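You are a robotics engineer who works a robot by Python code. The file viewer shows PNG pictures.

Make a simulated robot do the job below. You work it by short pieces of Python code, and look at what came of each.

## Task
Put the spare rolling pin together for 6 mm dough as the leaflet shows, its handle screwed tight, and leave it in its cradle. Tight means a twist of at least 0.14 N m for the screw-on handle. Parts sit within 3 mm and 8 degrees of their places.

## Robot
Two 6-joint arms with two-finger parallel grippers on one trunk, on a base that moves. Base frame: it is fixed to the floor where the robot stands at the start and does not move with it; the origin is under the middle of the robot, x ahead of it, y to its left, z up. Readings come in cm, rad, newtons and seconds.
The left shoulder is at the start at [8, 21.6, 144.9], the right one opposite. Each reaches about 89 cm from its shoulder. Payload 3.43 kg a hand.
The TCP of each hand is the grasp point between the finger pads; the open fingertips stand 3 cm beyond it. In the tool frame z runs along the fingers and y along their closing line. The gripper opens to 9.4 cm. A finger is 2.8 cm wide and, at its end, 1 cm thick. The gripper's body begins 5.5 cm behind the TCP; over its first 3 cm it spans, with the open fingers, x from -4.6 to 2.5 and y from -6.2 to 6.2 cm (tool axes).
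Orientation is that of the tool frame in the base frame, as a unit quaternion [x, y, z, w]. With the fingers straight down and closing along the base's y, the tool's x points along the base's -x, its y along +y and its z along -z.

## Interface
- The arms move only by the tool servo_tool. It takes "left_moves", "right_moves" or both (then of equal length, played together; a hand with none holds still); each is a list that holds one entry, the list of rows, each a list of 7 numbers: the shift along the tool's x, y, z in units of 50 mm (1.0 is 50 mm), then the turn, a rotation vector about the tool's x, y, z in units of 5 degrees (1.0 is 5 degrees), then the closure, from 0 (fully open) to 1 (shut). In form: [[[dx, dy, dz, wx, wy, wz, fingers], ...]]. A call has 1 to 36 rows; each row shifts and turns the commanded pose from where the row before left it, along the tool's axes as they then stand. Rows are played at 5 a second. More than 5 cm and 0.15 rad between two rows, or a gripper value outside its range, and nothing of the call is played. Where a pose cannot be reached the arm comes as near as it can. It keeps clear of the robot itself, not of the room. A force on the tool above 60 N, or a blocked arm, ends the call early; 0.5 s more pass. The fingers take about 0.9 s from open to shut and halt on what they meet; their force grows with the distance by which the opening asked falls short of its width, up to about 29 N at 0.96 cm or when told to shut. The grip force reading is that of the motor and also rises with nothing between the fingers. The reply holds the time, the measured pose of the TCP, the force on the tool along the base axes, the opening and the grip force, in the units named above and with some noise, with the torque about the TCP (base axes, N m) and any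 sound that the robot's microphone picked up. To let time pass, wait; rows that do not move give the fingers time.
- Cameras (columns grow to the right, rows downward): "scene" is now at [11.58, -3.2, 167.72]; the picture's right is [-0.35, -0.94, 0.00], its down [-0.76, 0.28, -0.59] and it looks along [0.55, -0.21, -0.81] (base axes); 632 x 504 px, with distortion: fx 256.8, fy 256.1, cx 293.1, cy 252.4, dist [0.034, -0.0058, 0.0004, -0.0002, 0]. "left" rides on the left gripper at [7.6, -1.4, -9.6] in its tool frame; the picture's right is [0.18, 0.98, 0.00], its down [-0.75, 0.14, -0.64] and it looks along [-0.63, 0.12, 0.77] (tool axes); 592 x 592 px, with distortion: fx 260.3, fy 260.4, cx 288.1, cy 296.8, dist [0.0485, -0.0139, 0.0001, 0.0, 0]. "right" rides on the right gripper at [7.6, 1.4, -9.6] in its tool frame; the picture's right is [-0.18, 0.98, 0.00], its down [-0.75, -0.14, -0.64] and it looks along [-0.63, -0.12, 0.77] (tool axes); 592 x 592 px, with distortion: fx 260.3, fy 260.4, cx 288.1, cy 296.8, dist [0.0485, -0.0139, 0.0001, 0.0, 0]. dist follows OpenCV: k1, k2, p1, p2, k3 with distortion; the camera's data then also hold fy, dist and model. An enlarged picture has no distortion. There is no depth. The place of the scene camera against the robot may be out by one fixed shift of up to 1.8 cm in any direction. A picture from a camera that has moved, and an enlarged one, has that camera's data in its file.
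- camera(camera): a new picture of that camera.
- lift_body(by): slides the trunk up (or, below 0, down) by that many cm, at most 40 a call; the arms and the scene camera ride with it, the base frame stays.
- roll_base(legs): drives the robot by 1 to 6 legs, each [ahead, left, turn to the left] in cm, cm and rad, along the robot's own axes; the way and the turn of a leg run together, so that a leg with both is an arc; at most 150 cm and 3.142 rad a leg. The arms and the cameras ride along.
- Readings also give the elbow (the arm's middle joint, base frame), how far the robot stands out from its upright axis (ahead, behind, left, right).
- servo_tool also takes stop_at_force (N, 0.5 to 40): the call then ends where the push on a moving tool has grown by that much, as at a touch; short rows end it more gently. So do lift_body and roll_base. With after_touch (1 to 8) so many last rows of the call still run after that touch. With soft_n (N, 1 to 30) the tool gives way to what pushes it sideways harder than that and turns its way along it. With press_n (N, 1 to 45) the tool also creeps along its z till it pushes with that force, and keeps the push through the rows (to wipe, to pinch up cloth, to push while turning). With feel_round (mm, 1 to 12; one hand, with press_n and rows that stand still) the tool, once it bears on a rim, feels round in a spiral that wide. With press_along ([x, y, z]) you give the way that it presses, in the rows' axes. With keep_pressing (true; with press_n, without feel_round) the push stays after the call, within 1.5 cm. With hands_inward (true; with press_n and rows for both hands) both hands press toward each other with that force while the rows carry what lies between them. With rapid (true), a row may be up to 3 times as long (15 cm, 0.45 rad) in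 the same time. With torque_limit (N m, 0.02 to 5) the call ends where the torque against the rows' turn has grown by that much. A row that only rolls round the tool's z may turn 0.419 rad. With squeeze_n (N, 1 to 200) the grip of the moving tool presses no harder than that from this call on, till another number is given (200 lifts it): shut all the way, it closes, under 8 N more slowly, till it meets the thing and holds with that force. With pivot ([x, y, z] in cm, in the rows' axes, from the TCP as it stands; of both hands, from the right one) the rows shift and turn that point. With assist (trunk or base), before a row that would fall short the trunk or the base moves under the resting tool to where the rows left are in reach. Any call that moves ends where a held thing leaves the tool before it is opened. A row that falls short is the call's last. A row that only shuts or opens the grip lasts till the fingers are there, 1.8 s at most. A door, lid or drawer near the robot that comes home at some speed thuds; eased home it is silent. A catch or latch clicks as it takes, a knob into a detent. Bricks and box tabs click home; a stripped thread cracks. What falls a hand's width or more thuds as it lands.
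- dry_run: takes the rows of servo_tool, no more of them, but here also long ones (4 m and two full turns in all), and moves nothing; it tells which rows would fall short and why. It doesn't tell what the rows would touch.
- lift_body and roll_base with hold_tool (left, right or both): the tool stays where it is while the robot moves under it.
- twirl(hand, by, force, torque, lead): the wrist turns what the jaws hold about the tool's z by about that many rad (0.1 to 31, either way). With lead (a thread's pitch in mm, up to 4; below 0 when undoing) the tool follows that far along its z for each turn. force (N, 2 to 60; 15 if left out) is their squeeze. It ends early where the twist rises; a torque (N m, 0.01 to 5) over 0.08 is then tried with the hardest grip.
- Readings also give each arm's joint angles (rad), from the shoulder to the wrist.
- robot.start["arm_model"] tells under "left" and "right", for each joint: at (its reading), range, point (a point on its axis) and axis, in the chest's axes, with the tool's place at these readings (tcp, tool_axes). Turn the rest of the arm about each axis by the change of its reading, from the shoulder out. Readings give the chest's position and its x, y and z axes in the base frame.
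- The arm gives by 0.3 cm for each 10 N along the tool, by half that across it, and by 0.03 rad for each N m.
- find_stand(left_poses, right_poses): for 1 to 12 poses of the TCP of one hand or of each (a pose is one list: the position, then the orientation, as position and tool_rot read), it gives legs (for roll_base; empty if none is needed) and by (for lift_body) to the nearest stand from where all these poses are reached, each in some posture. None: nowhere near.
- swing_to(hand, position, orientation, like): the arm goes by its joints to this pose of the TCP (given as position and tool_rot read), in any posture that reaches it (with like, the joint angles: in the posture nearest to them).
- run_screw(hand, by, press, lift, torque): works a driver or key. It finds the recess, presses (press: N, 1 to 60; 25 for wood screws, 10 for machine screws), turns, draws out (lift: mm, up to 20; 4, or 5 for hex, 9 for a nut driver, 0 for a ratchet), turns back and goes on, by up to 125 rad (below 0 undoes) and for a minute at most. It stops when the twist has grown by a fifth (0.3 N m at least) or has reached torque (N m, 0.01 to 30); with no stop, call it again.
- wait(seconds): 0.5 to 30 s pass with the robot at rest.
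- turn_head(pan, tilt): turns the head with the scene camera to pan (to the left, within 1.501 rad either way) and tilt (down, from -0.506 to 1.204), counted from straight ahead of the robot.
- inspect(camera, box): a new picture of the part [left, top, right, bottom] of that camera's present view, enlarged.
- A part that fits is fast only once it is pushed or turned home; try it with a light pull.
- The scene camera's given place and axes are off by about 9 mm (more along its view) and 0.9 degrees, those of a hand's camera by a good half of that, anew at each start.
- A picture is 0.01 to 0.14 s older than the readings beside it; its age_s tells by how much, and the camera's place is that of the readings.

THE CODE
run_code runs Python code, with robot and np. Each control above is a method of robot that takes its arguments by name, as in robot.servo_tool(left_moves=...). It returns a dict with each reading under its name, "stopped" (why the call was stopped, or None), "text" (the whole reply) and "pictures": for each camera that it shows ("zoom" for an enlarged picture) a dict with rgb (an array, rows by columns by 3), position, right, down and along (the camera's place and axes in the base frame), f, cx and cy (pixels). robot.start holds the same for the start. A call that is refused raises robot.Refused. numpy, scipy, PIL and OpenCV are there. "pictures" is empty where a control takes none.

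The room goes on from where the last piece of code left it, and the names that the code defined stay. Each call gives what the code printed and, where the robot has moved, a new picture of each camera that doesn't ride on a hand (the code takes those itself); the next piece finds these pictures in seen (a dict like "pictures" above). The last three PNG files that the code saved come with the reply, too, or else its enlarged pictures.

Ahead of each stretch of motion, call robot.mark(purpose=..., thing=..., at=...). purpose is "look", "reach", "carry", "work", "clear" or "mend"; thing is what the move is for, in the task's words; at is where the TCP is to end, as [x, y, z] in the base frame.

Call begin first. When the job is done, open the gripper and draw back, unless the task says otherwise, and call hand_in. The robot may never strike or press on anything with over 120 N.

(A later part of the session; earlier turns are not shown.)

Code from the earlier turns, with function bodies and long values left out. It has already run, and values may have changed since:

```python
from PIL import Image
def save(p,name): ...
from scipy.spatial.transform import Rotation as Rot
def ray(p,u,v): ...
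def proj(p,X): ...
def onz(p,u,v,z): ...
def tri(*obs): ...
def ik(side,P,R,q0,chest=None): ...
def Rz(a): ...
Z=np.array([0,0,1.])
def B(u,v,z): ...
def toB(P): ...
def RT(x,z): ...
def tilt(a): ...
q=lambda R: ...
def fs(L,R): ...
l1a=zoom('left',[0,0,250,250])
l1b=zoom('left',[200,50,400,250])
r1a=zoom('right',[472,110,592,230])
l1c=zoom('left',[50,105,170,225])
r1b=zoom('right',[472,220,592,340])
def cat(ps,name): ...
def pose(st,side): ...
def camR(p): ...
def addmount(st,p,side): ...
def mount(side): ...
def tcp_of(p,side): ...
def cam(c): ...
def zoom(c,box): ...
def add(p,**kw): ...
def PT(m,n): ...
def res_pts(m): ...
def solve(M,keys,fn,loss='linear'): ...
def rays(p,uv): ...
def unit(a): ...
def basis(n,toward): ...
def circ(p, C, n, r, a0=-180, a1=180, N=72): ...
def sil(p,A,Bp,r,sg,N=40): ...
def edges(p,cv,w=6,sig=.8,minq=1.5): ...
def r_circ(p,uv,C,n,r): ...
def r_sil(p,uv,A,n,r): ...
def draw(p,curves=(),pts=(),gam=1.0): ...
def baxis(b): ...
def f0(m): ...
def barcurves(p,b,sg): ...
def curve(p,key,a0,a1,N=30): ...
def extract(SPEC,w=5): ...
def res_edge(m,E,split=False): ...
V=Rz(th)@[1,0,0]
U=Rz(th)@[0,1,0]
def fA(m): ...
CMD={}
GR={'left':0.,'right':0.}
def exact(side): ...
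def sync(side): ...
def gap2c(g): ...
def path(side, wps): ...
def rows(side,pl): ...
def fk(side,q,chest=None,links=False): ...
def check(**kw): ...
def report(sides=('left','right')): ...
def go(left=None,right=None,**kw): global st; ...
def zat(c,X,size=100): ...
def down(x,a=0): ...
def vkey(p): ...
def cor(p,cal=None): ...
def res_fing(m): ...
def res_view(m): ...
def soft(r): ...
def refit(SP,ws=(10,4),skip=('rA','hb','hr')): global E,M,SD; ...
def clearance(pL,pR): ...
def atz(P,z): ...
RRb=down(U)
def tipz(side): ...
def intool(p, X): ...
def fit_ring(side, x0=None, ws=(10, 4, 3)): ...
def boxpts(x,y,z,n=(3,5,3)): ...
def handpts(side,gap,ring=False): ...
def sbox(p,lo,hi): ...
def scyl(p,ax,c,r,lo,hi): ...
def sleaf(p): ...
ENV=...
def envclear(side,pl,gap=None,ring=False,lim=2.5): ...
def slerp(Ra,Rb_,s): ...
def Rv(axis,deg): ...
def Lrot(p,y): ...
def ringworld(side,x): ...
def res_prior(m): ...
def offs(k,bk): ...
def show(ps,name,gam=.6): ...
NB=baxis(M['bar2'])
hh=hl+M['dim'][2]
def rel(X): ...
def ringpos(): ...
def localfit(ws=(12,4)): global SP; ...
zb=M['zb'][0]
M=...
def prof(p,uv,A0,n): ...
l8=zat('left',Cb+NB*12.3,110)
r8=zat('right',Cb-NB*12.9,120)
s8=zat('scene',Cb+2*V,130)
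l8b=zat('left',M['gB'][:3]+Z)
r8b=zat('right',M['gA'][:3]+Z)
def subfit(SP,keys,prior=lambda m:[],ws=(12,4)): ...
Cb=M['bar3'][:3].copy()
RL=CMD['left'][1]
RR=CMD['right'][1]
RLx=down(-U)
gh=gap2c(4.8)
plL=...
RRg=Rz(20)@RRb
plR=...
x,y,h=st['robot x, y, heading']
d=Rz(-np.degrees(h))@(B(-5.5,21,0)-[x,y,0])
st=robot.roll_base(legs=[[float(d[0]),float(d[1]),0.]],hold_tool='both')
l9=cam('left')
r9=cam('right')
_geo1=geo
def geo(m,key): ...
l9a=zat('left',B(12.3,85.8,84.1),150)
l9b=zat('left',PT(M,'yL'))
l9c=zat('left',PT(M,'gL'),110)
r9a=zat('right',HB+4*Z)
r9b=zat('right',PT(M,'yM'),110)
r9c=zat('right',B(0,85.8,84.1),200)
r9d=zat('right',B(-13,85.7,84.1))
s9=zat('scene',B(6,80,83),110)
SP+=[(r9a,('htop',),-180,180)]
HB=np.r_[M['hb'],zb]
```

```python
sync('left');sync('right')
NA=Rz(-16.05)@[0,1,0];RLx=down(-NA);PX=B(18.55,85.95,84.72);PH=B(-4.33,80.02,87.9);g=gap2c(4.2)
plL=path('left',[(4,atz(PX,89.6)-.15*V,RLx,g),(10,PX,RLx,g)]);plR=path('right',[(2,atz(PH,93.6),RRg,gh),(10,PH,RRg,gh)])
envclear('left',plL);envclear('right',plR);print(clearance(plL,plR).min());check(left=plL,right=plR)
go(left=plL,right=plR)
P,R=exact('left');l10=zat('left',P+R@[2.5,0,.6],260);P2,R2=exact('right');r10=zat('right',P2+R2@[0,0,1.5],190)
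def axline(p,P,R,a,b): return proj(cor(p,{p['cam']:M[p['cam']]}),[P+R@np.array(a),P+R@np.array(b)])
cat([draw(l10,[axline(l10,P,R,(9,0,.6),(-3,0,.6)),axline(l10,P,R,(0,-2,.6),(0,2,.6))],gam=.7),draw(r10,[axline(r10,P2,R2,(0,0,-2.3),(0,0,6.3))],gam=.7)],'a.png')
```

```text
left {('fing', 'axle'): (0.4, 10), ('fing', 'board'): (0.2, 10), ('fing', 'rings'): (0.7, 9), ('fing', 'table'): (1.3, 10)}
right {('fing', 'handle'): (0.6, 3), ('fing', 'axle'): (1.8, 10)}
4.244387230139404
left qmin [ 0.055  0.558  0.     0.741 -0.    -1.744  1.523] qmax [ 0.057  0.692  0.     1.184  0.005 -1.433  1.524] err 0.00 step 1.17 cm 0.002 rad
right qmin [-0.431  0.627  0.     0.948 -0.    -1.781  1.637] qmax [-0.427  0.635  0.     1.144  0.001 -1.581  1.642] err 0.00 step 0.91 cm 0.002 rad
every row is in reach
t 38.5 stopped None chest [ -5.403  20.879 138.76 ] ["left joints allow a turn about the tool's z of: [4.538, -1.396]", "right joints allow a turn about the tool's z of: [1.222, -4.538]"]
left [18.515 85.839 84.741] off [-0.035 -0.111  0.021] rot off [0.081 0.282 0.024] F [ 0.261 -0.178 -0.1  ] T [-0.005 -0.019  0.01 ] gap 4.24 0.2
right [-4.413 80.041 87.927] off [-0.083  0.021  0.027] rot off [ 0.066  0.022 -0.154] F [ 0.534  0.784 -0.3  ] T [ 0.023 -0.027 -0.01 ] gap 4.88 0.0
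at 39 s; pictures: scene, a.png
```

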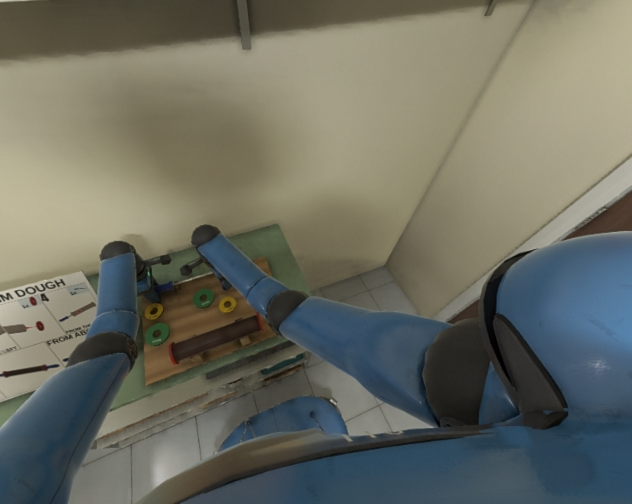

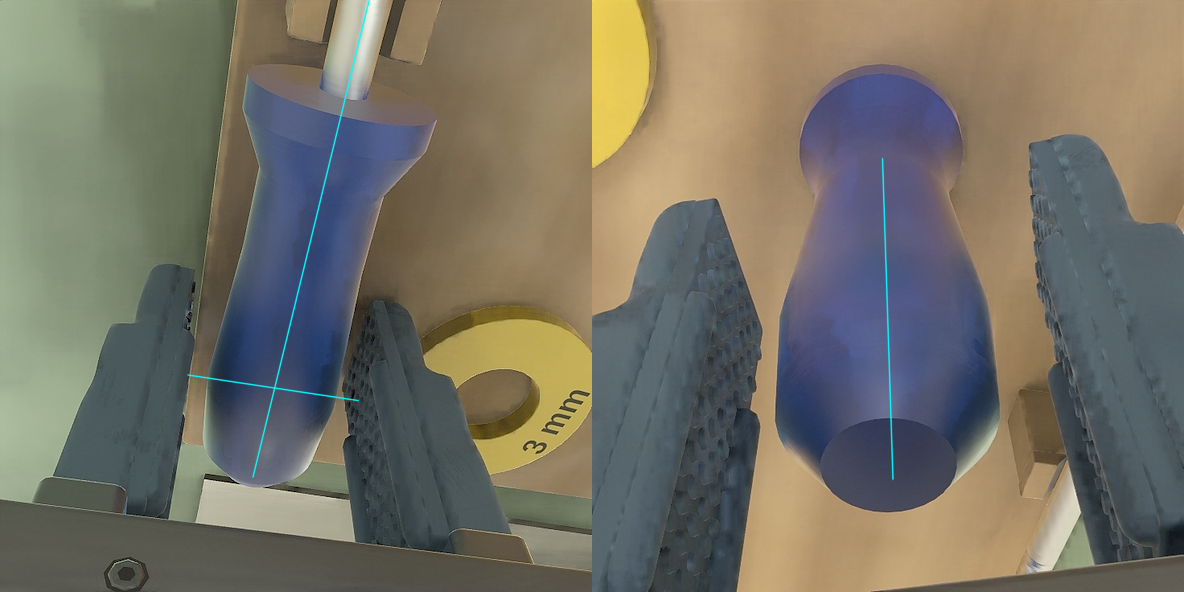

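```python
go(left=[(PX,RLx,1.)],right=[(PH,RRg,1.)])
robot.mark(purpose='carry',thing='axle with its fixed handle, and the screw-on handle',at=B(47.5,61.3,88).tolist())
go(left=path('left',[(5,PX+2.5*Z,RLx,1)]),right=path('right',[(5,PH+2.5*Z,RRg,1)]))
P,R=exact('left');l11=zat('left',P+R@[2.5,0,.6],260);P2,R2=exact('right');r11=zat('right',P2+R2@[0,0,1.5],190)
cat([draw(l11,[axline(l11,P,R,(9,0,.6),(-3,0,.6)),axline(l11,P,R,(0,-2,.6),(0,2,.6))],gam=.7),draw(r11,[axline(r11,P2,R2,(0,0,-2.3),(0,0,6.3))],gam=.7)],'a.png')
r11f=cam('right');s11=zat('scene',B(4,84,86),130)
cat([draw(r11f,[axline(r11f,P,R,(16,0,.6),(33,0,.6))])],'b.png');cat([draw(s11,[axline(s11,P,R,(6.2,0,.6),(33,0,.6))])],'c.png')
```

```text
t 39.7 stopped None chest [ -5.408  20.86  138.76 ] ["left joints allow a turn about the tool's z of: [4.538, -1.396]", "right joints allow a turn about the tool's z of: [1.222, -4.538]"]
left [18.486 85.891 84.75 ] off [-0.064 -0.059  0.03 ] rot off [ 0.136  0.263 -0.062] F [ 0.702 -0.823  1.   ] T [ 0.017 -0.015 -0.05 ] gap 3.07 28.7
right [-4.417 80.064 87.928] off [-0.087  0.044  0.028] rot off [ 0.114  0.005 -0.156] F [-0.399  0.425 -0.2  ] T [-0.017  0.015 -0.03 ] gap 2.83 28.6
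t 41.1 stopped None chest [ -5.41   20.892 138.76 ] ["left joints allow a turn about the tool's z of: [4.538, -1.396]", "right joints allow a turn about the tool's z of: [1.222, -4.538]"]
left [18.474 85.696 87.392] off [-0.076 -0.254  0.172] rot off [0.219 0.11  0.088] F [ 0.3    1.058 -0.6  ] T [-0.01   0.003 -0.03 ] gap 3.04 28.8
right [-4.269 80.016 90.469] off [ 0.061 -0.004  0.069] rot off [ 0.237  0.059 -0.217] F [-0.604  0.068 -0.7  ] T [-0.018 -0.026  0.01 ] gap 2.83 29.3
at 41 s; pictures: scene, a.png, b.png, c.png
```

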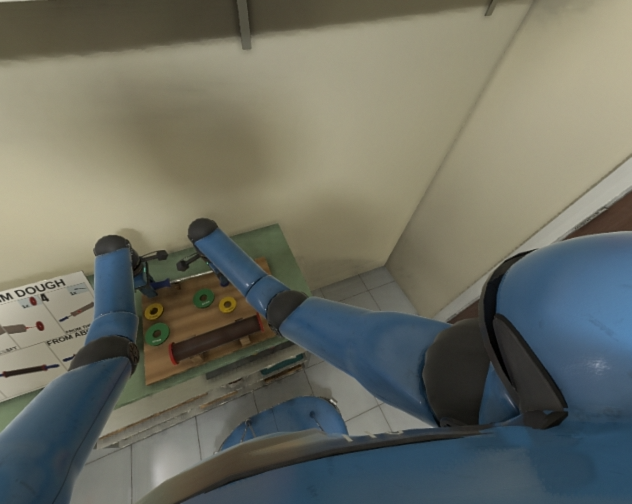

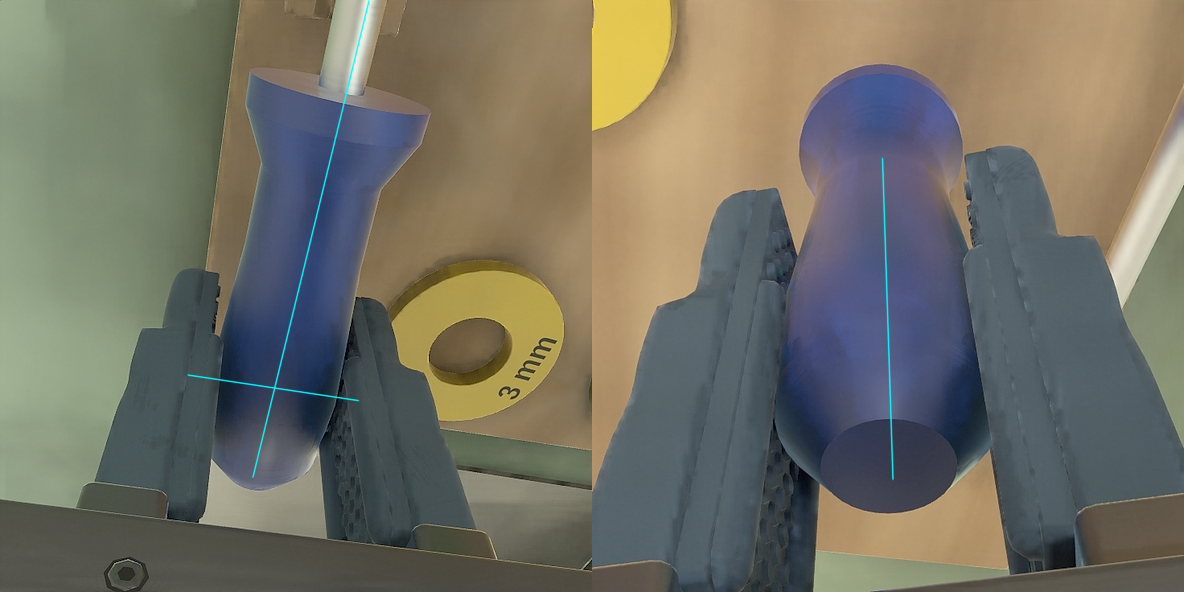

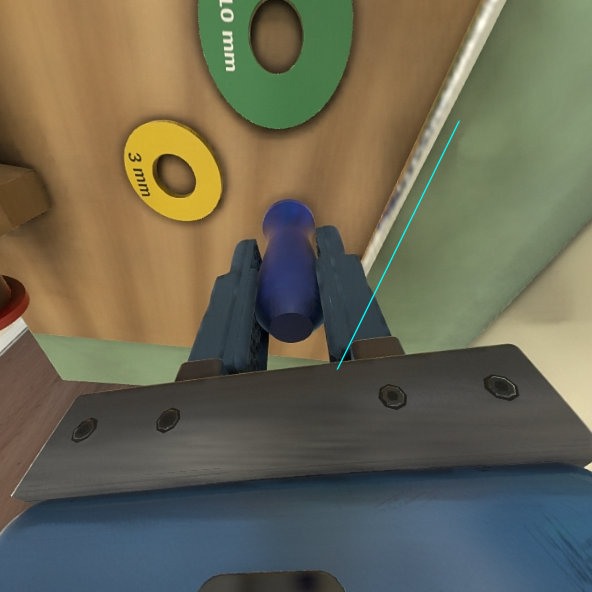

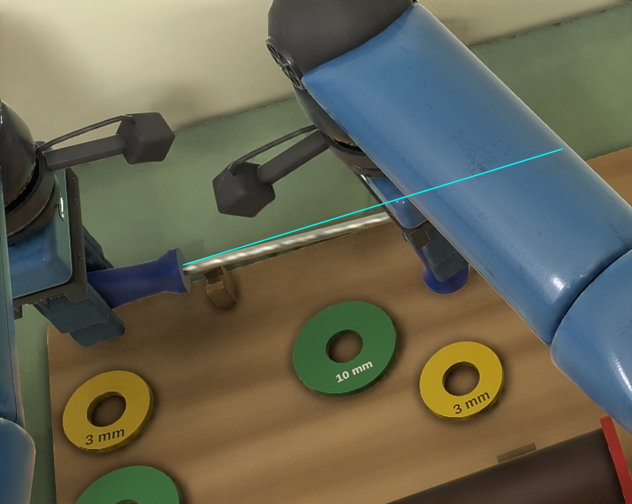

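```python
ENV.pop('handle')
NB=Rz(-16.15)@[0,1,0];VB=np.cross(NB,Z);RRh=RT(Z,NB)
PRp=Cb-NB*(hh+2.6+6.3)
PX2=B(5.5,85.88,85.7)
plL=path('left',[(5,PX,RLx,1)])+[(PX,RLx,gh)]*4
c0=CMD['left'];CMD['left']=(PX,RLx);GR['left']=gh
plL+=path('left',[(3,B(16,85.93,85.6),RLx,gh),(11,PX2,RLx,gh)]);CMD['left']=c0;GR['left']=1.
plL+=[(PX2,RLx,gap2c(2.6))]*2
plR=path('right',[(6,B(-11,76,91),slerp(RRg,RRh,.22),1),(13,B(-19.2,67.5,90),slerp(RRg,RRh,.68),1),(21,PRp,RRh,1)]);plR+=[plR[-1]]
envclear('left',plL[6:]);envclear('right',plR,2.9);print(clearance(plL,plR).min());check(left=plL,right=plR)
print([round(float(min(ENV[k](toB([P+R@[0,0,6.3]]))[0] for k in ('rB','barrel','board','rings','axle'))-1.6),1) for P,R,_ in plR])
```

```text
left {('fing', 'board'): (0.2, 3), ('fing', 'table'): (1.3, 1), ('fing', 'rings'): (0.4, 4), ('fing', 'axle'): (0.7, 5)}
right {('body', 'table'): (2.3, 21)}
7.150000661538731
left qmin [-0.172  0.669  0.     0.715 -0.    -1.522  1.524] qmax [ 0.055  0.724  0.     0.853 -0.    -1.435  1.751] err 0.00 step 1.70 cm 0.000 rad
right qmin [-0.411  0.106  0.     1.063  0.027 -1.94   1.139] qmax [ 0.396  0.603  0.     1.48   1.406 -1.678  1.629] err 0.00 step 1.96 cm 0.119 rad
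every row is in reach
[1.0, 1.1, 1.3, 1.5, 1.7, 1.9, 2.1, 2.3, 2.6, 2.9, 3.2, 2.6, 1.8, 1.1, 0.6, 0.5, 0.6, 0.7, 0.8, 0.8, 0.9, 0.9]
at 41 s; pictures: scene
```

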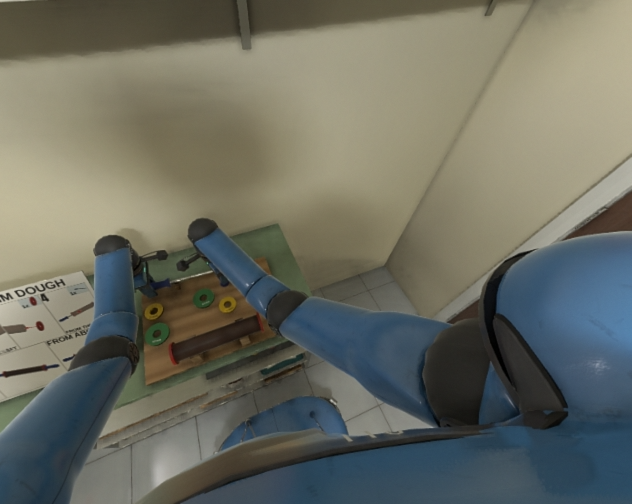

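```python
robot.mark(purpose='mend',thing='axle with its fixed handle',at=PX2.tolist())
go(left=plL,right=plR)
P,R=exact('left');l12=zat('left',P+R@[0,0,1.6],260);P2,R2=exact('right');r12=zat('right',P2+R2@[0,0,3.5],220)
cat([draw(l12,[axline(l12,P,R,(7,0,1.6),(-7,0,1.6))],gam=.7),draw(r12,[axline(r12,P2,R2,(0,0,-2.3),(0,0,6.3)),circ(cor(r12),P2+R2@[0,0,6.3],R2[:,2],1.6)],gam=.7)],'a.png')
s12=zat('scene',B(0,72,85),190);save(s12,'b.png')
```

```text
t 45.5 stopped None chest [ -5.557  20.923 138.93 ] ["left joints allow a turn about the tool's z of: [4.712, -1.222]", "right joints allow a turn about the tool's z of: [1.745, -4.014]"]
left [ 5.566 85.71  85.879] off [ 0.066 -0.17   0.179] rot off [0.183 0.243 0.047] F [0.178 0.261 0.   ] T [ 0.029 -0.008 -0.03 ] gap 2.63 0.0
right [-20.582  61.132  87.218] off [ 0.002  0.002 -0.115] rot off [-0.168  0.197  0.027] F [ 0.577 -0.164 -0.7  ] T [-0.01   0.003  0.   ] gap 2.83 29.0
at 46 s; pictures: scene, a.png, b.png
```

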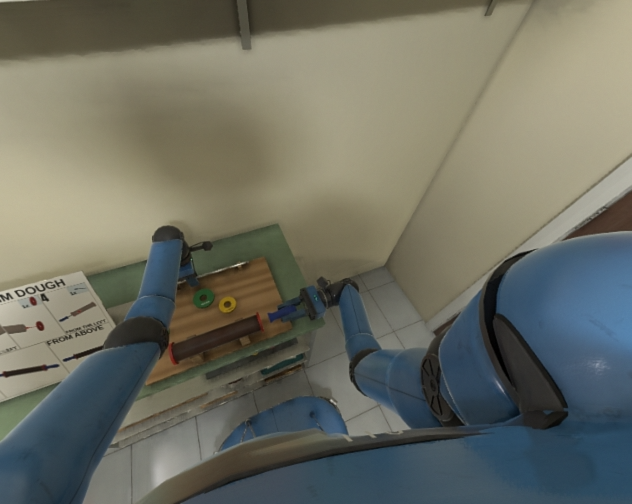

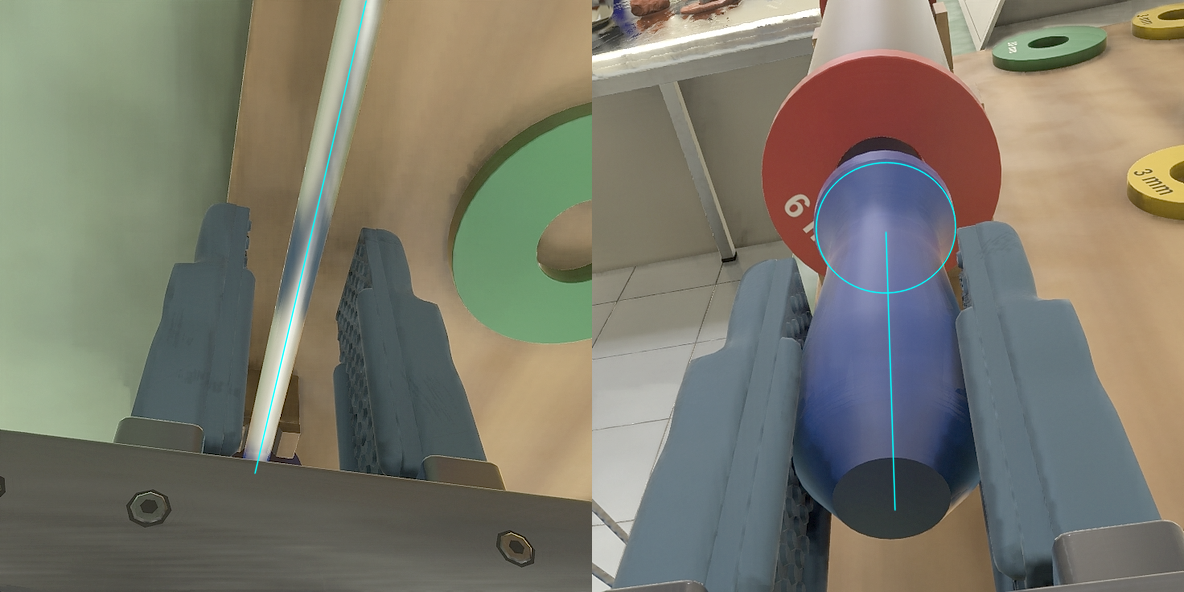

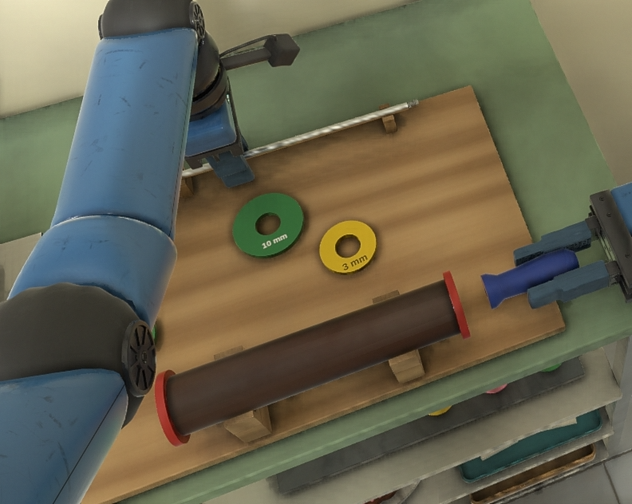

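```python
go(left=[(PX2,RLx,1.)])
Pg,Rg=exact('left')
robot.mark(purpose='carry',thing='axle with its fixed handle',at=B(34.5,61.3,89).tolist())
go(left=path('left',[(5,PX2+2.5*Z,RLx,1)]))
P,R=exact('left');l13=zat('left',P+R@[2,0,1.6],330);s13=zat('scene',B(-2,84,86),130);r13=cam('right')
cat([draw(l13,[axline(l13,P,R,(10,0,1.75),(-7,0,1.75))],gam=.7),draw(r13,[axline(r13,P,R,(14,0,1.75),(-15,0,1.75))])],'a.png');cat([draw(s13,[axline(s13,P,R,(-6,0,1.75),(20,0,1.75))])],'b.png')
```

```text
t 46.1 stopped None chest [ -5.547  20.92  138.93 ] ["left joints allow a turn about the tool's z of: [4.712, -1.222]"]
left [ 5.573 85.731 85.829] off [ 0.073 -0.149  0.129] rot off [0.228 0.235 0.047] F [ 0.537 -0.672 -0.5  ] T [ 0.025  0.014 -0.02 ] gap 0.74 29.3
right [-20.588  61.145  87.234] off [-0.004  0.014 -0.099] rot off [-0.172  0.117  0.068] F [ 0.191  0.673 -1.5  ] T [ 0.026 -0.018  0.01 ] gap 2.83 29.1
t 47.5 stopped None chest [ -5.551  20.942 138.93 ] ["left joints allow a turn about the tool's z of: [4.712, -1.222]"]
left [ 5.644 85.873 88.278] off [ 0.144 -0.007  0.078] rot off [0.144 0.32  0.062] F [ 0.66  -0.603 -1.4  ] T [-0.004  0.022  0.01 ] gap 0.74 29.0
right [-20.584  61.163  87.223] off [ 0.     0.032 -0.11 ] rot off [-0.161  0.109  0.068] F [ 0.481 -0.137 -0.1  ] T [ 0.003  0.01  -0.01 ] gap 2.83 29.2
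at 48 s; pictures: scene, a.png, b.png
```

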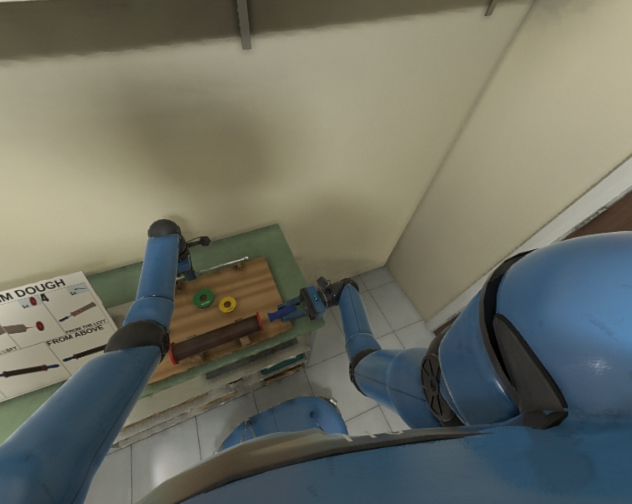

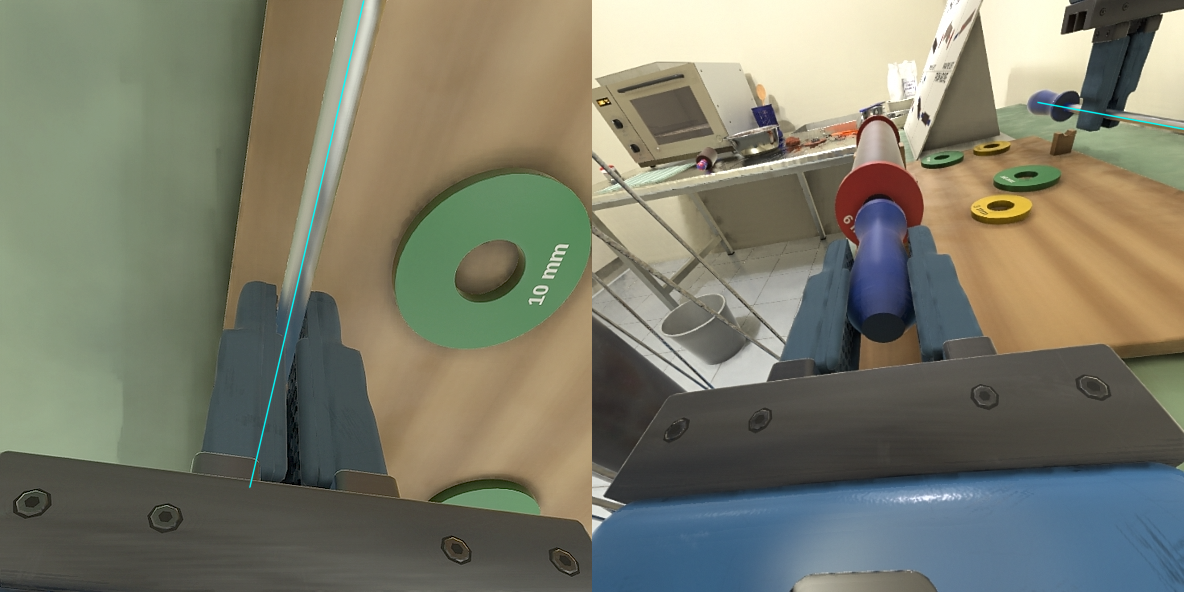

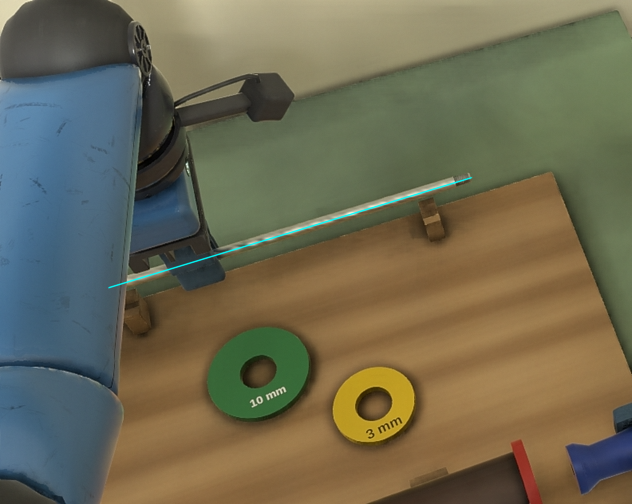

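```python
ENV.pop('axle')
sync('left')
RLi=down(-NB,8);oT=np.array([20.05,0,1.7])
def tipP(a,b,c,R=None): return Cb+NB*(hh+a)+VB*b+Z*c-(RLi if R is None else R)@oT
plL=path('left',[(6,B(7,74,90.3),slerp(RLx,RLi,.5),1),(10,B(12.5,68,90.3),RLi,1),(16,B(29,66.7,89.4),RLi,1),(21,tipP(2.2,4.2,0),RLi,1)]);plL+=[plL[-1]]
def axclear(pl):
    xs=np.r_[np.linspace(20,-6,27),np.linspace(-7,-14.5,6)];rs=np.where(xs>-6.5,.4,1.6);res={}
    for i,(P,R,_) in enumerate(pl):
        w=toB(P+np.stack([xs,0*xs,0*xs+1.7],1)@R.T)
        for en,f in ENV.items():
            d=(f(w)-rs).min()
            if d<res.get(en,(4,0))[0]: res[en]=(round(float(d),1),i+1)
    print(res);return min(v[0] for v in res.values())
c_=axclear(plL);envclear('left',plL,.8);check(left=plL)
if c_>1.2:
    go(left=plL)
    P,R=exact('left');T0=P+R@oT
    r14=zat('right',T0+3*NB);s14=zat('scene',T0+3*NB-2*V);l14=zat('left',P+R@[6,0,1.7],220)
    cat([draw(r14,pts=[proj(cor(r14),T0)],gam=.8),draw(l14,[axline(l14,P,R,(10,0,1.7),(-7,0,1.7))],gam=.7)],'a.png');cat([draw(s14,pts=[proj(cor(s14),T0)])],'b.png')
```

```text
{'board': (3.7, 1), 'rings': (3.5, 2), 'leaf': (1.2, 9), 'posts': (2.0, 17), 'rA': (1.1, 19), 'barrel': (2.0, 19), 'hub': (3.1, 20)}
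left {('fing', 'rA'): (1.7, 11), ('fing', 'barrel'): (2.4, 11), ('fing', 'leaf'): (2.0, 15)}
left qmin [-0.191  0.02   0.     0.942 -0.02  -1.807  1.045] qmax [ 0.55   0.645  0.     1.908  0.073 -1.584  1.766] err 0.00 step 3.18 cm 0.023 rad
every row is in reach
at 48 s; pictures: scene
```

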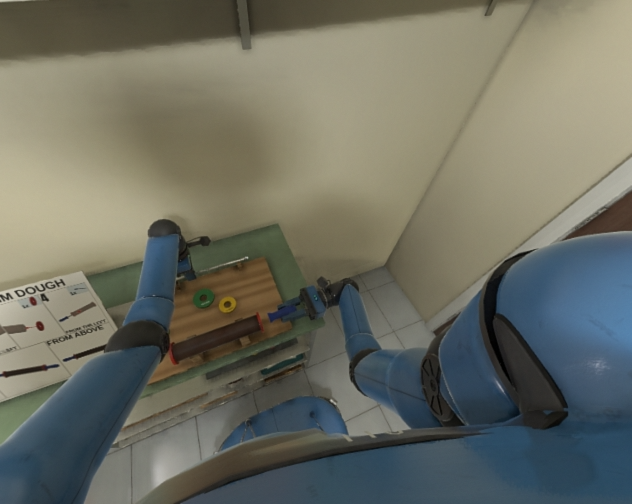

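```python
plL=path('left',[(6,B(6.5,74,91.8),slerp(RLx,RLi,.5),1),(10,B(11.5,67.6,92.8),RLi,1),(16,B(28,66.4,91.4),RLi,1),(22,tipP(2.2,4.4,0),RLi,1)]);plL+=[plL[-1]]
c_=axclear(plL);envclear('left',plL,.8);check(left=plL)
if c_>1.2:
    go(left=plL)
    P,R=exact('left');T0=P+R@oT
    r14=zat('right',T0+3*NB);s14=zat('scene',T0+3*NB-2*V);l14=zat('left',P+R@[6,0,1.7],220)
    cat([draw(r14,pts=[proj(cor(r14),T0)],gam=.8),draw(l14,[axline(l14,P,R,(10,0,1.7),(-7,0,1.7))],gam=.7)],'a.png');cat([draw(s14,pts=[proj(cor(s14),T0)])],'b.png')
```

```text
{'board': (3.8, 1), 'rings': (3.8, 2), 'leaf': (2.7, 8), 'rA': (1.2, 20), 'barrel': (2.0, 19), 'posts': (2.2, 17), 'hub': (3.1, 20)}
left {('fing', 'rA'): (2.4, 11)}
left qmin [-0.202  0.025  0.     0.945 -0.023 -1.871  1.047] qmax [ 0.547  0.645  0.     1.979  0.072 -1.588  1.776] err 0.00 step 3.23 cm 0.023 rad
every row is in reach
at 48 s; pictures: scene
```

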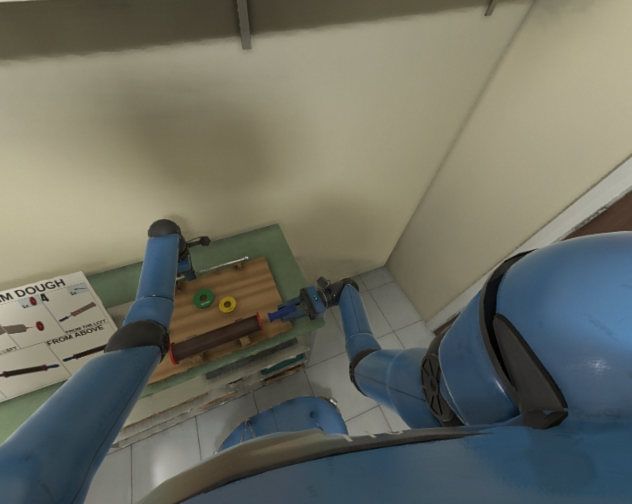

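```python
go(left=plL)
P,R=exact('left');T0=P+R@oT
r14=zat('right',T0+3*NB);s14=zat('scene',T0+3*NB-2*V);l14=zat('left',P+R@[6,0,1.7],220)
print(proj(cor(r14),T0),proj(cor(s14),T0))
cat([draw(r14,gam=.8),draw(l14,[axline(l14,P,R,(10,0,1.7),(-7,0,1.7))],gam=.7)],'a.png');cat([draw(s14)],'b.png')
def crop(p,c,h=40,k=7,im=None):
    im=p['rgb'] if im is None else im;x0,y0=int(c[0])-h,int(c[1])-h
    print('crop origin',x0,y0,'scale',k)
    return np.array(Image.fromarray(im).crop((x0,y0,x0+2*h,y0+2*h)).resize((2*h*k,2*h*k),Image.BICUBIC))
cat([crop(r14,proj(cor(r14),T0)),crop(s14,proj(cor(s14),T0))],'c.png')
```

```text
t 52.4 stopped None chest [ -5.522  20.934 138.93 ] ["left joints allow a turn about the tool's z of: [4.014, -1.92]"]
left [35.633 65.545 88.97 ] off [-0.244 -0.043 -0.061] rot off [ 0.023 -0.393  0.121] F [ 0.   0.  -1.2] T [-0.005 -0.019 -0.01 ] gap 0.74 28.9
right [-20.568  61.148  87.232] off [ 0.015  0.018 -0.102] rot off [-0.166  0.101  0.069] F [0.026 0.824 0.3  ] T [ 0.    0.   -0.01] gap 2.83 28.5
[306.428 312.617] [376.931 185.922]
crop origin 266 272 scale 7
crop origin 336 145 scale 7
at 52 s; pictures: scene, a.png, b.png, c.png
```

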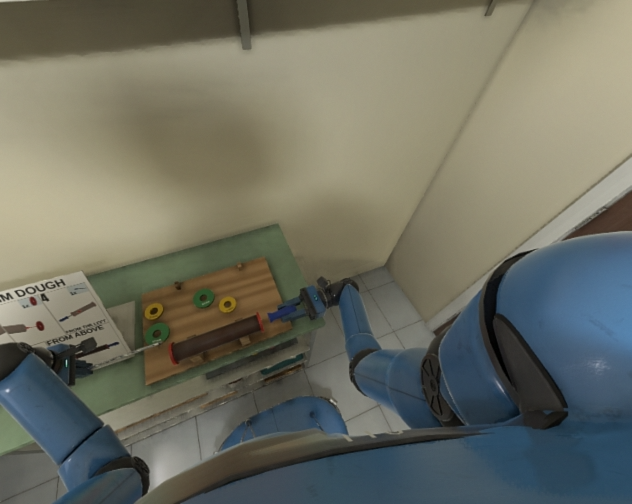

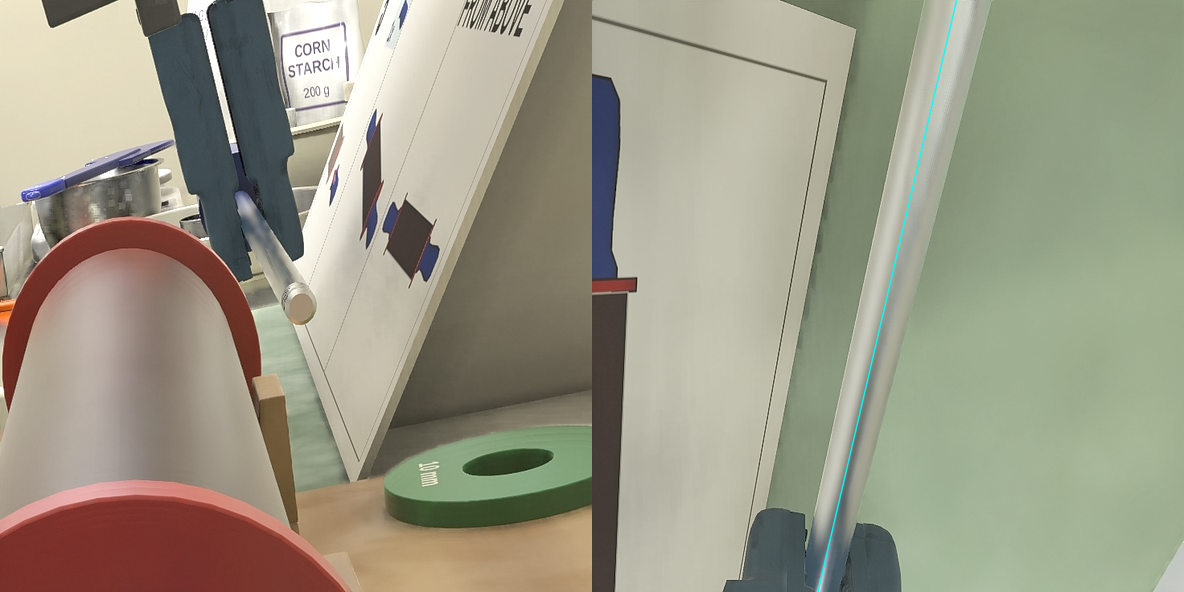

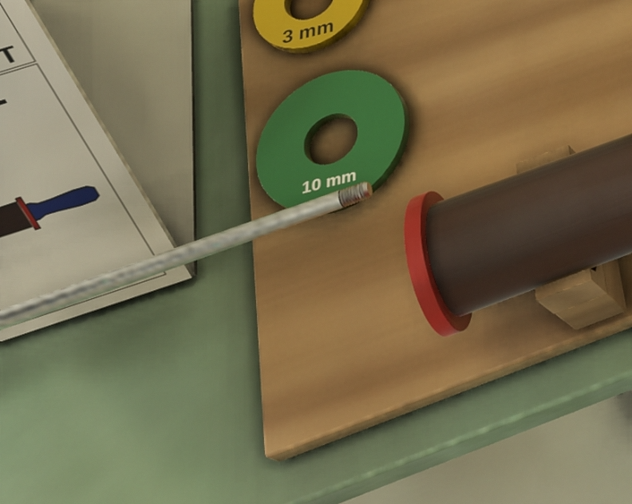

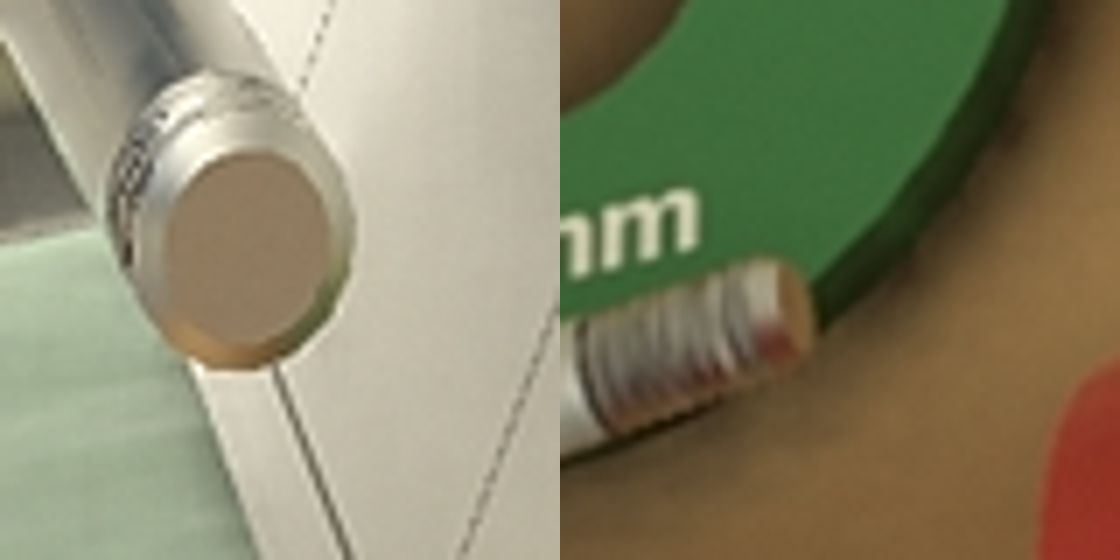

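```python
tipobs=[(r14,(300.9,306.9)),(s14,(369.3,188.6))]
X=tri(*[(cor(p),*uv) for p,uv in tipobs])[0];M['axT']=np.r_[X,-16.1,0]
M0=dict(M);r14b=zat('right',M['gB'][:3]+Z)
SP=[(r14,('Ro','gA',1),-60,60),(r14,('face','bar3',1),-70,70),(r14b,('Ro','gB',1),-50,50),(r14b,('Ro','gB',-1),85,105),(r14b,('Ro','gB',-1),-105,-85),(r14,('ro','gL'),110,220),(r14,('ri','gL'),-70,70),
(s14,('Ro','gA',1),-60,60),(s14,('face','bar3',1),-60,60),(s14,('sil','bar3',1),9,11.5),(s14,('sil','bar3',-1),9.5,11.5),(s14,('ri','gL'),-70,70),(s14,('ro','gL'),120,240),
(s14,('sil','axT',1),1.5,15),(s14,('sil','axT',-1),1.5,15),(r14,('sil','axT',1),9,17),(r14,('sil','axT',-1),9,17)]
def pri(m): return np.r_[np.concatenate([(m[k]-m['bar3']-M0[k]+M0['bar3'])/[.03,.03,.02,.3,.3] for k in ('gA','gB')]),(m['bar3']-M0['bar3'])/[.1,.1,.1,.1,.05]]
subfit(SP,['gA','gB','bar3','axT'],lambda m:np.r_[pri(m),np.concatenate([(proj(cor(p,m),m['axT'][:3])-uv)/.2 for p,uv in tipobs])],ws=(8,4,3))
print(toB(M['bar3'][:3]),offs('gA','bar3'),offs('gB','bar3'));print('tip',offs('axT','bar3'))
show([r14,r14b],'a.png');show([s14],'b.png')
```

```text
res 0.24 [('r', array([ 0.055, -0.026, -0.046])), ('s', array([ 0.024, -0.   , -0.013]))]
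[ 1.136 61.236 87.344] (array([12.297,  0.   , -0.113]), array([0.425, 0.458])) (array([-12.434,   0.008,  -0.049]), array([0.204, 0.296]))
tip (array([14.708,  4.341,  0.17 ]), array([0.684, 0.606]))
at 52 s; pictures: a.png, b.png
```

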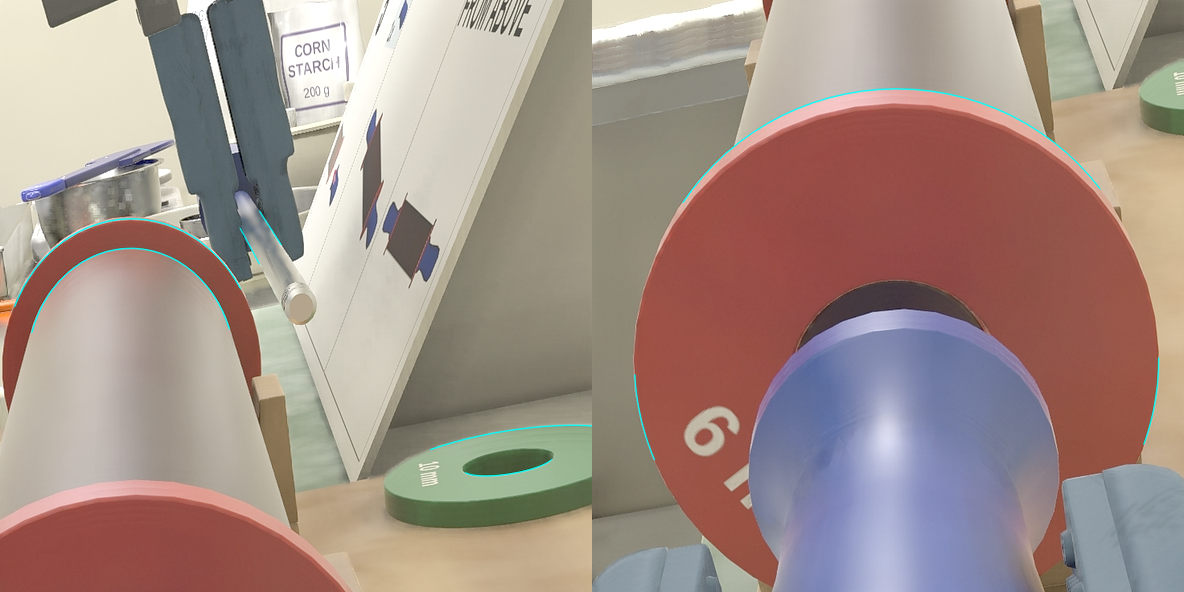

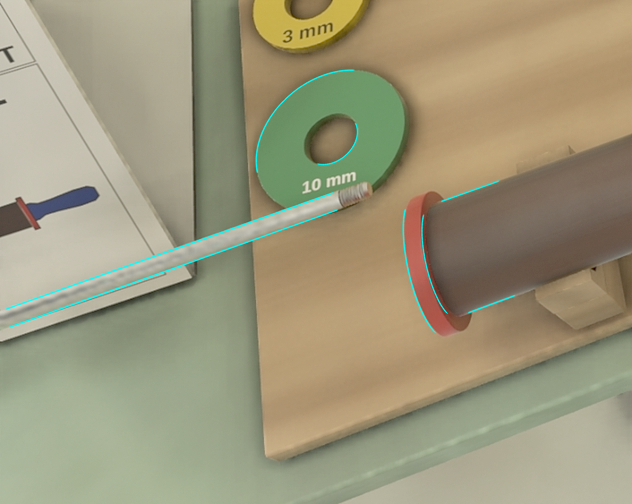

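```python
n=baxis(M['axT']);T=M['axT'][:3]
c1=proj(cor(r14),T+n*16);c2=proj(cor(s14),T+n*14);print(c1,c2,proj(cor(r14),T+n*18.65))
cat([crop(r14,c1),crop(s14,c2)],'a.png')
P,R=exact('left');x_=-R[:,0];print('hand yaw,pitch',np.degrees(np.arctan2(-x_[0],x_[1])),np.degrees(np.arcsin(x_[2])),'bar',M['bar3'][3:],'fit',M['axT'][3:])
x_=-Rg[:,0];print('at grasp',np.degrees(np.arctan2(-x_[0],x_[1])),np.degrees(np.arcsin(x_[2])))
print('tip in tool',R.T@(T-P))
```

```text
[251.915 223.528] [ 32.871 308.506] [245.979 213.42 ]
crop origin 211 183 scale 7
crop origin -8 268 scale 7
hand yaw,pitch -16.02354644121476 -0.352048333931234 bar [-16.197   0.067] fit [-15.513   0.673]
at grasp -16.003169011837265 0.2346424894570419
tip in tool [19.806  0.037  1.571]
at 52 s; pictures: a.png
```

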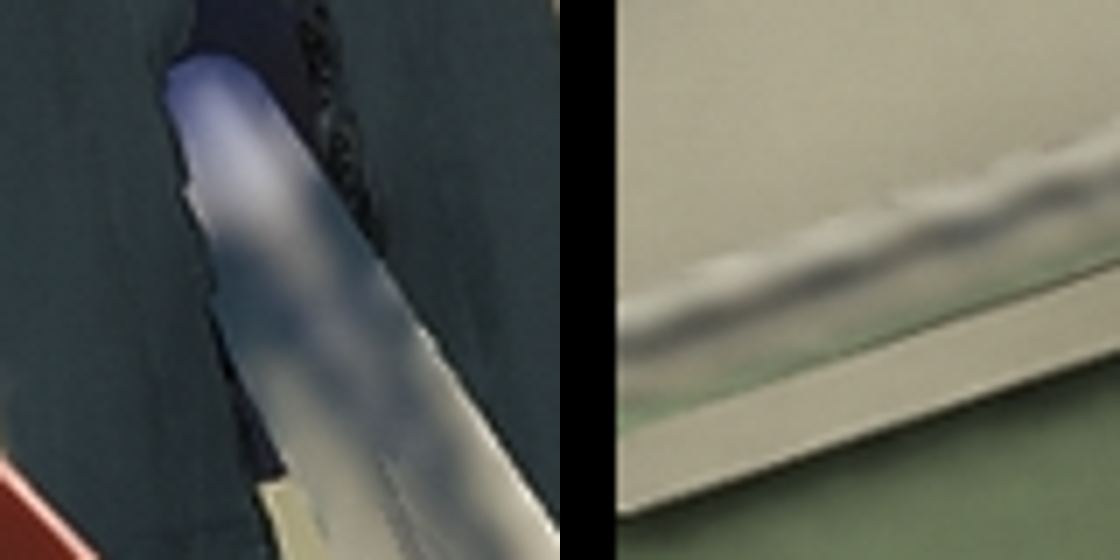

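```python
sync('left');P,R=CMD['left']
Cb=M['bar3'][:3].copy();NB=Rz(-16.17)@[0,1,0];VB=np.cross(NB,Z)
oT=R.T@(T-P);nT=unit([-1,-0.001,0.005])
def align(R,nT,n):
    a=R@nT;return Rot.from_rotvec(np.cross(a,n)).as_matrix()@R
RLi=align(R,nT,NB)
pl=path('left',[(3,tipP(1.9,1.5,0.03),RLi,1),(6,tipP(1.2,0,-.02),RLi,1)]);pl+=[pl[-1]]
go(left=pl)
def tipnow():
    P,R=exact('left');n=R@nT;print('tip',rel(P+R@oT),'dir v,z deg',np.degrees(n@VB),np.degrees(n[2]));return P+R@oT
T0=tipnow()
s15=zat('scene',T0+3*V);l15=cam('left');r15=zat('right',T0+3*NB)
SP=[(s15,('Ro','gA',1),-60,60),(s15,('face','bar3',1),-60,60),(s15,('sil','bar3',1),9,11.5),(s15,('sil','bar3',-1),9.5,11.5),(s15,('ri','gL'),-70,70),(s15,('ro','gL'),120,240)]
subfit(SP,[],ws=(6,3))
ax_=proj(cor(s15),[Cb+NB*(hh+a) for a in (0,8)]);c=proj(cor(s15),Cb+NB*(hh+1.2));print(ax_,c)
cat([draw(s15,[ax_])],'a.png');cat([crop(s15,c),np.array(Image.fromarray(r15['rgb']).resize((560,560)))],'b.png')
```

```text
t 53.8 stopped None chest [ -5.54   20.908 138.93 ] ["left joints allow a turn about the tool's z of: [4.014, -1.92]"]
left [34.821 61.107 88.744] off [ 0.018 -0.102 -0.236] rot off [-0.147 -0.223  0.082] F [-0.439 -0.083 -1.4  ] T [0.   0.   0.03] gap 0.74 28.9
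right [-20.58   61.143  87.242] off [ 0.004  0.013 -0.091] rot off [-0.179  0.105  0.068] F [ 0.   0.  -0.3] T [-0.032 -0.001  0.01 ] gap 2.83 28.9
tip [13.879 -0.07  -0.178] dir v,z deg -0.08139542726982202 -0.22264719924255785
res 0.50 [('s', array([ 0.022,  0.   , -0.005]))]
[[348.268 305.904]
 [155.238 375.921]] [319.899 316.194]
crop origin 279 276 scale 7
at 54 s; pictures: scene, a.png, b.png
```

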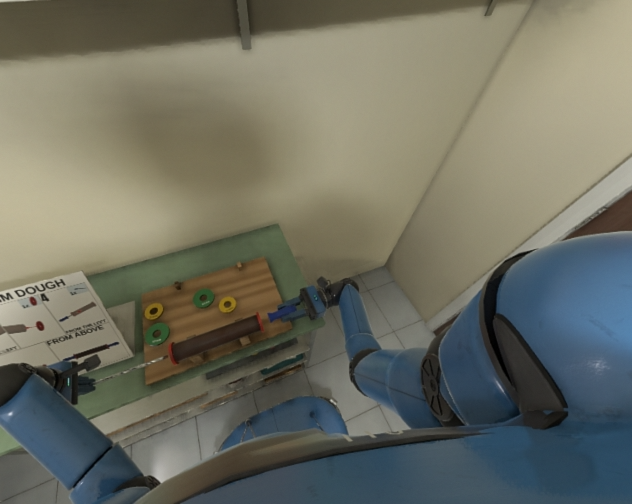

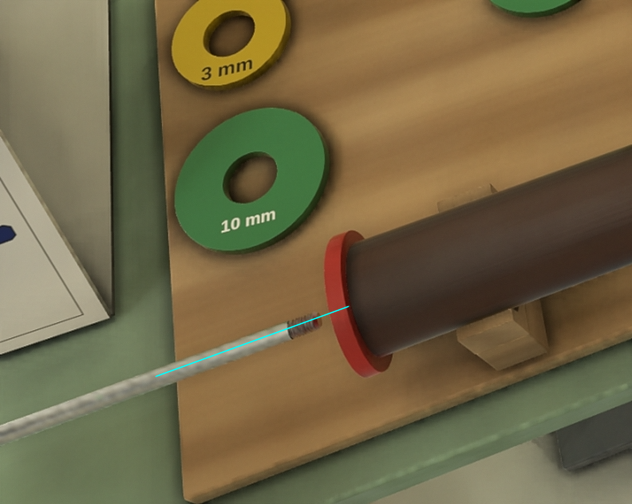

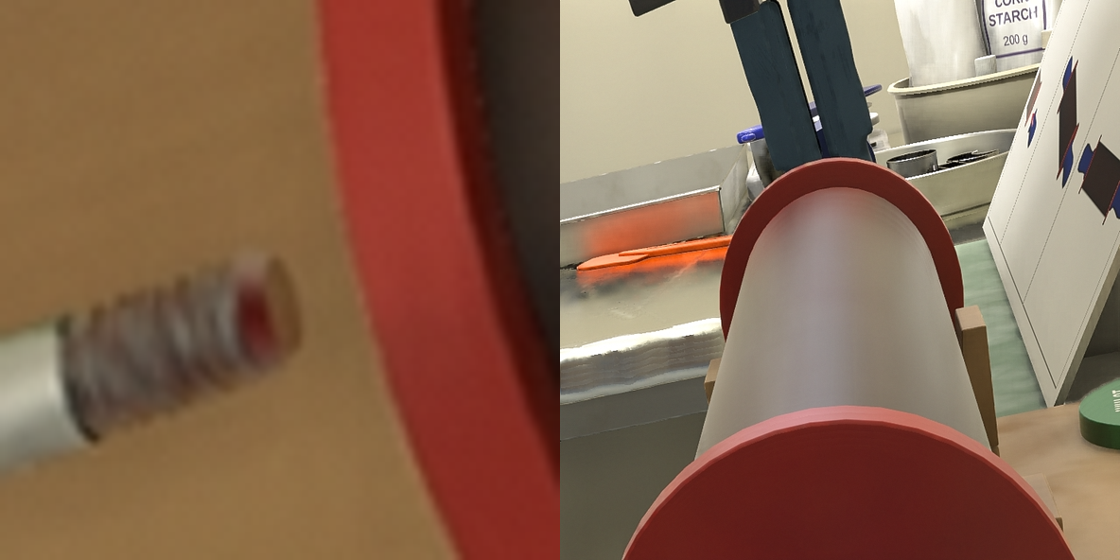

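```python
sync('left');P,R=CMD['left'];RLi=R
robot.mark(purpose='work',thing='axle through the barrel',at=tipP(-17,0,0).tolist())
pl=path('left',[(2,tipP(.6,0,-.01),R,1),(8,tipP(-1.0,0,-.01),R,1)])
go(left=pl,stop_at_force=2.5)
T0=tipnow()
def lookbar():
    global s16,r16,l16
    s16=zat('scene',Cb+NB*12+3*V);r16=zat('right',Cb-NB*8,150);l16=cam('left')
    cat([draw(s16,[proj(cor(s16),[Cb+NB*(hh+a) for a in (0,8)]),curve(s16,('Ro','gA',1),-80,80)])],'a.png')
    cat([draw(r16,[curve(r16,('Ro','gB',1),-80,80),curve(r16,('Ro','gA',1),-80,80)]),l16],'b.png')
lookbar()
```

```text
t 55.8 stopped None chest [ -5.522  20.934 138.93 ] ["left joints allow a turn about the tool's z of: [4.014, -1.92]"]
left [32.536 61.1   89.086] off [-0.073 -0.065  0.174] rot off [ 0.024  0.165 -0.118] F [ 0.069 -0.124 -1.   ] T [-0.019  0.005 -0.02 ] gap 0.74 29.8
right [-20.578  61.151  87.232] off [ 0.006  0.021 -0.101] rot off [-0.168  0.102  0.07 ] F [ 0.165 -0.151 -0.4  ] T [ 0.003  0.01  -0.01 ] gap 2.83 28.2
tip [11.598 -0.106  0.107] dir v,z deg 0.03665363420559091 -0.05817310609352555
at 56 s; pictures: scene, a.png, b.png
```

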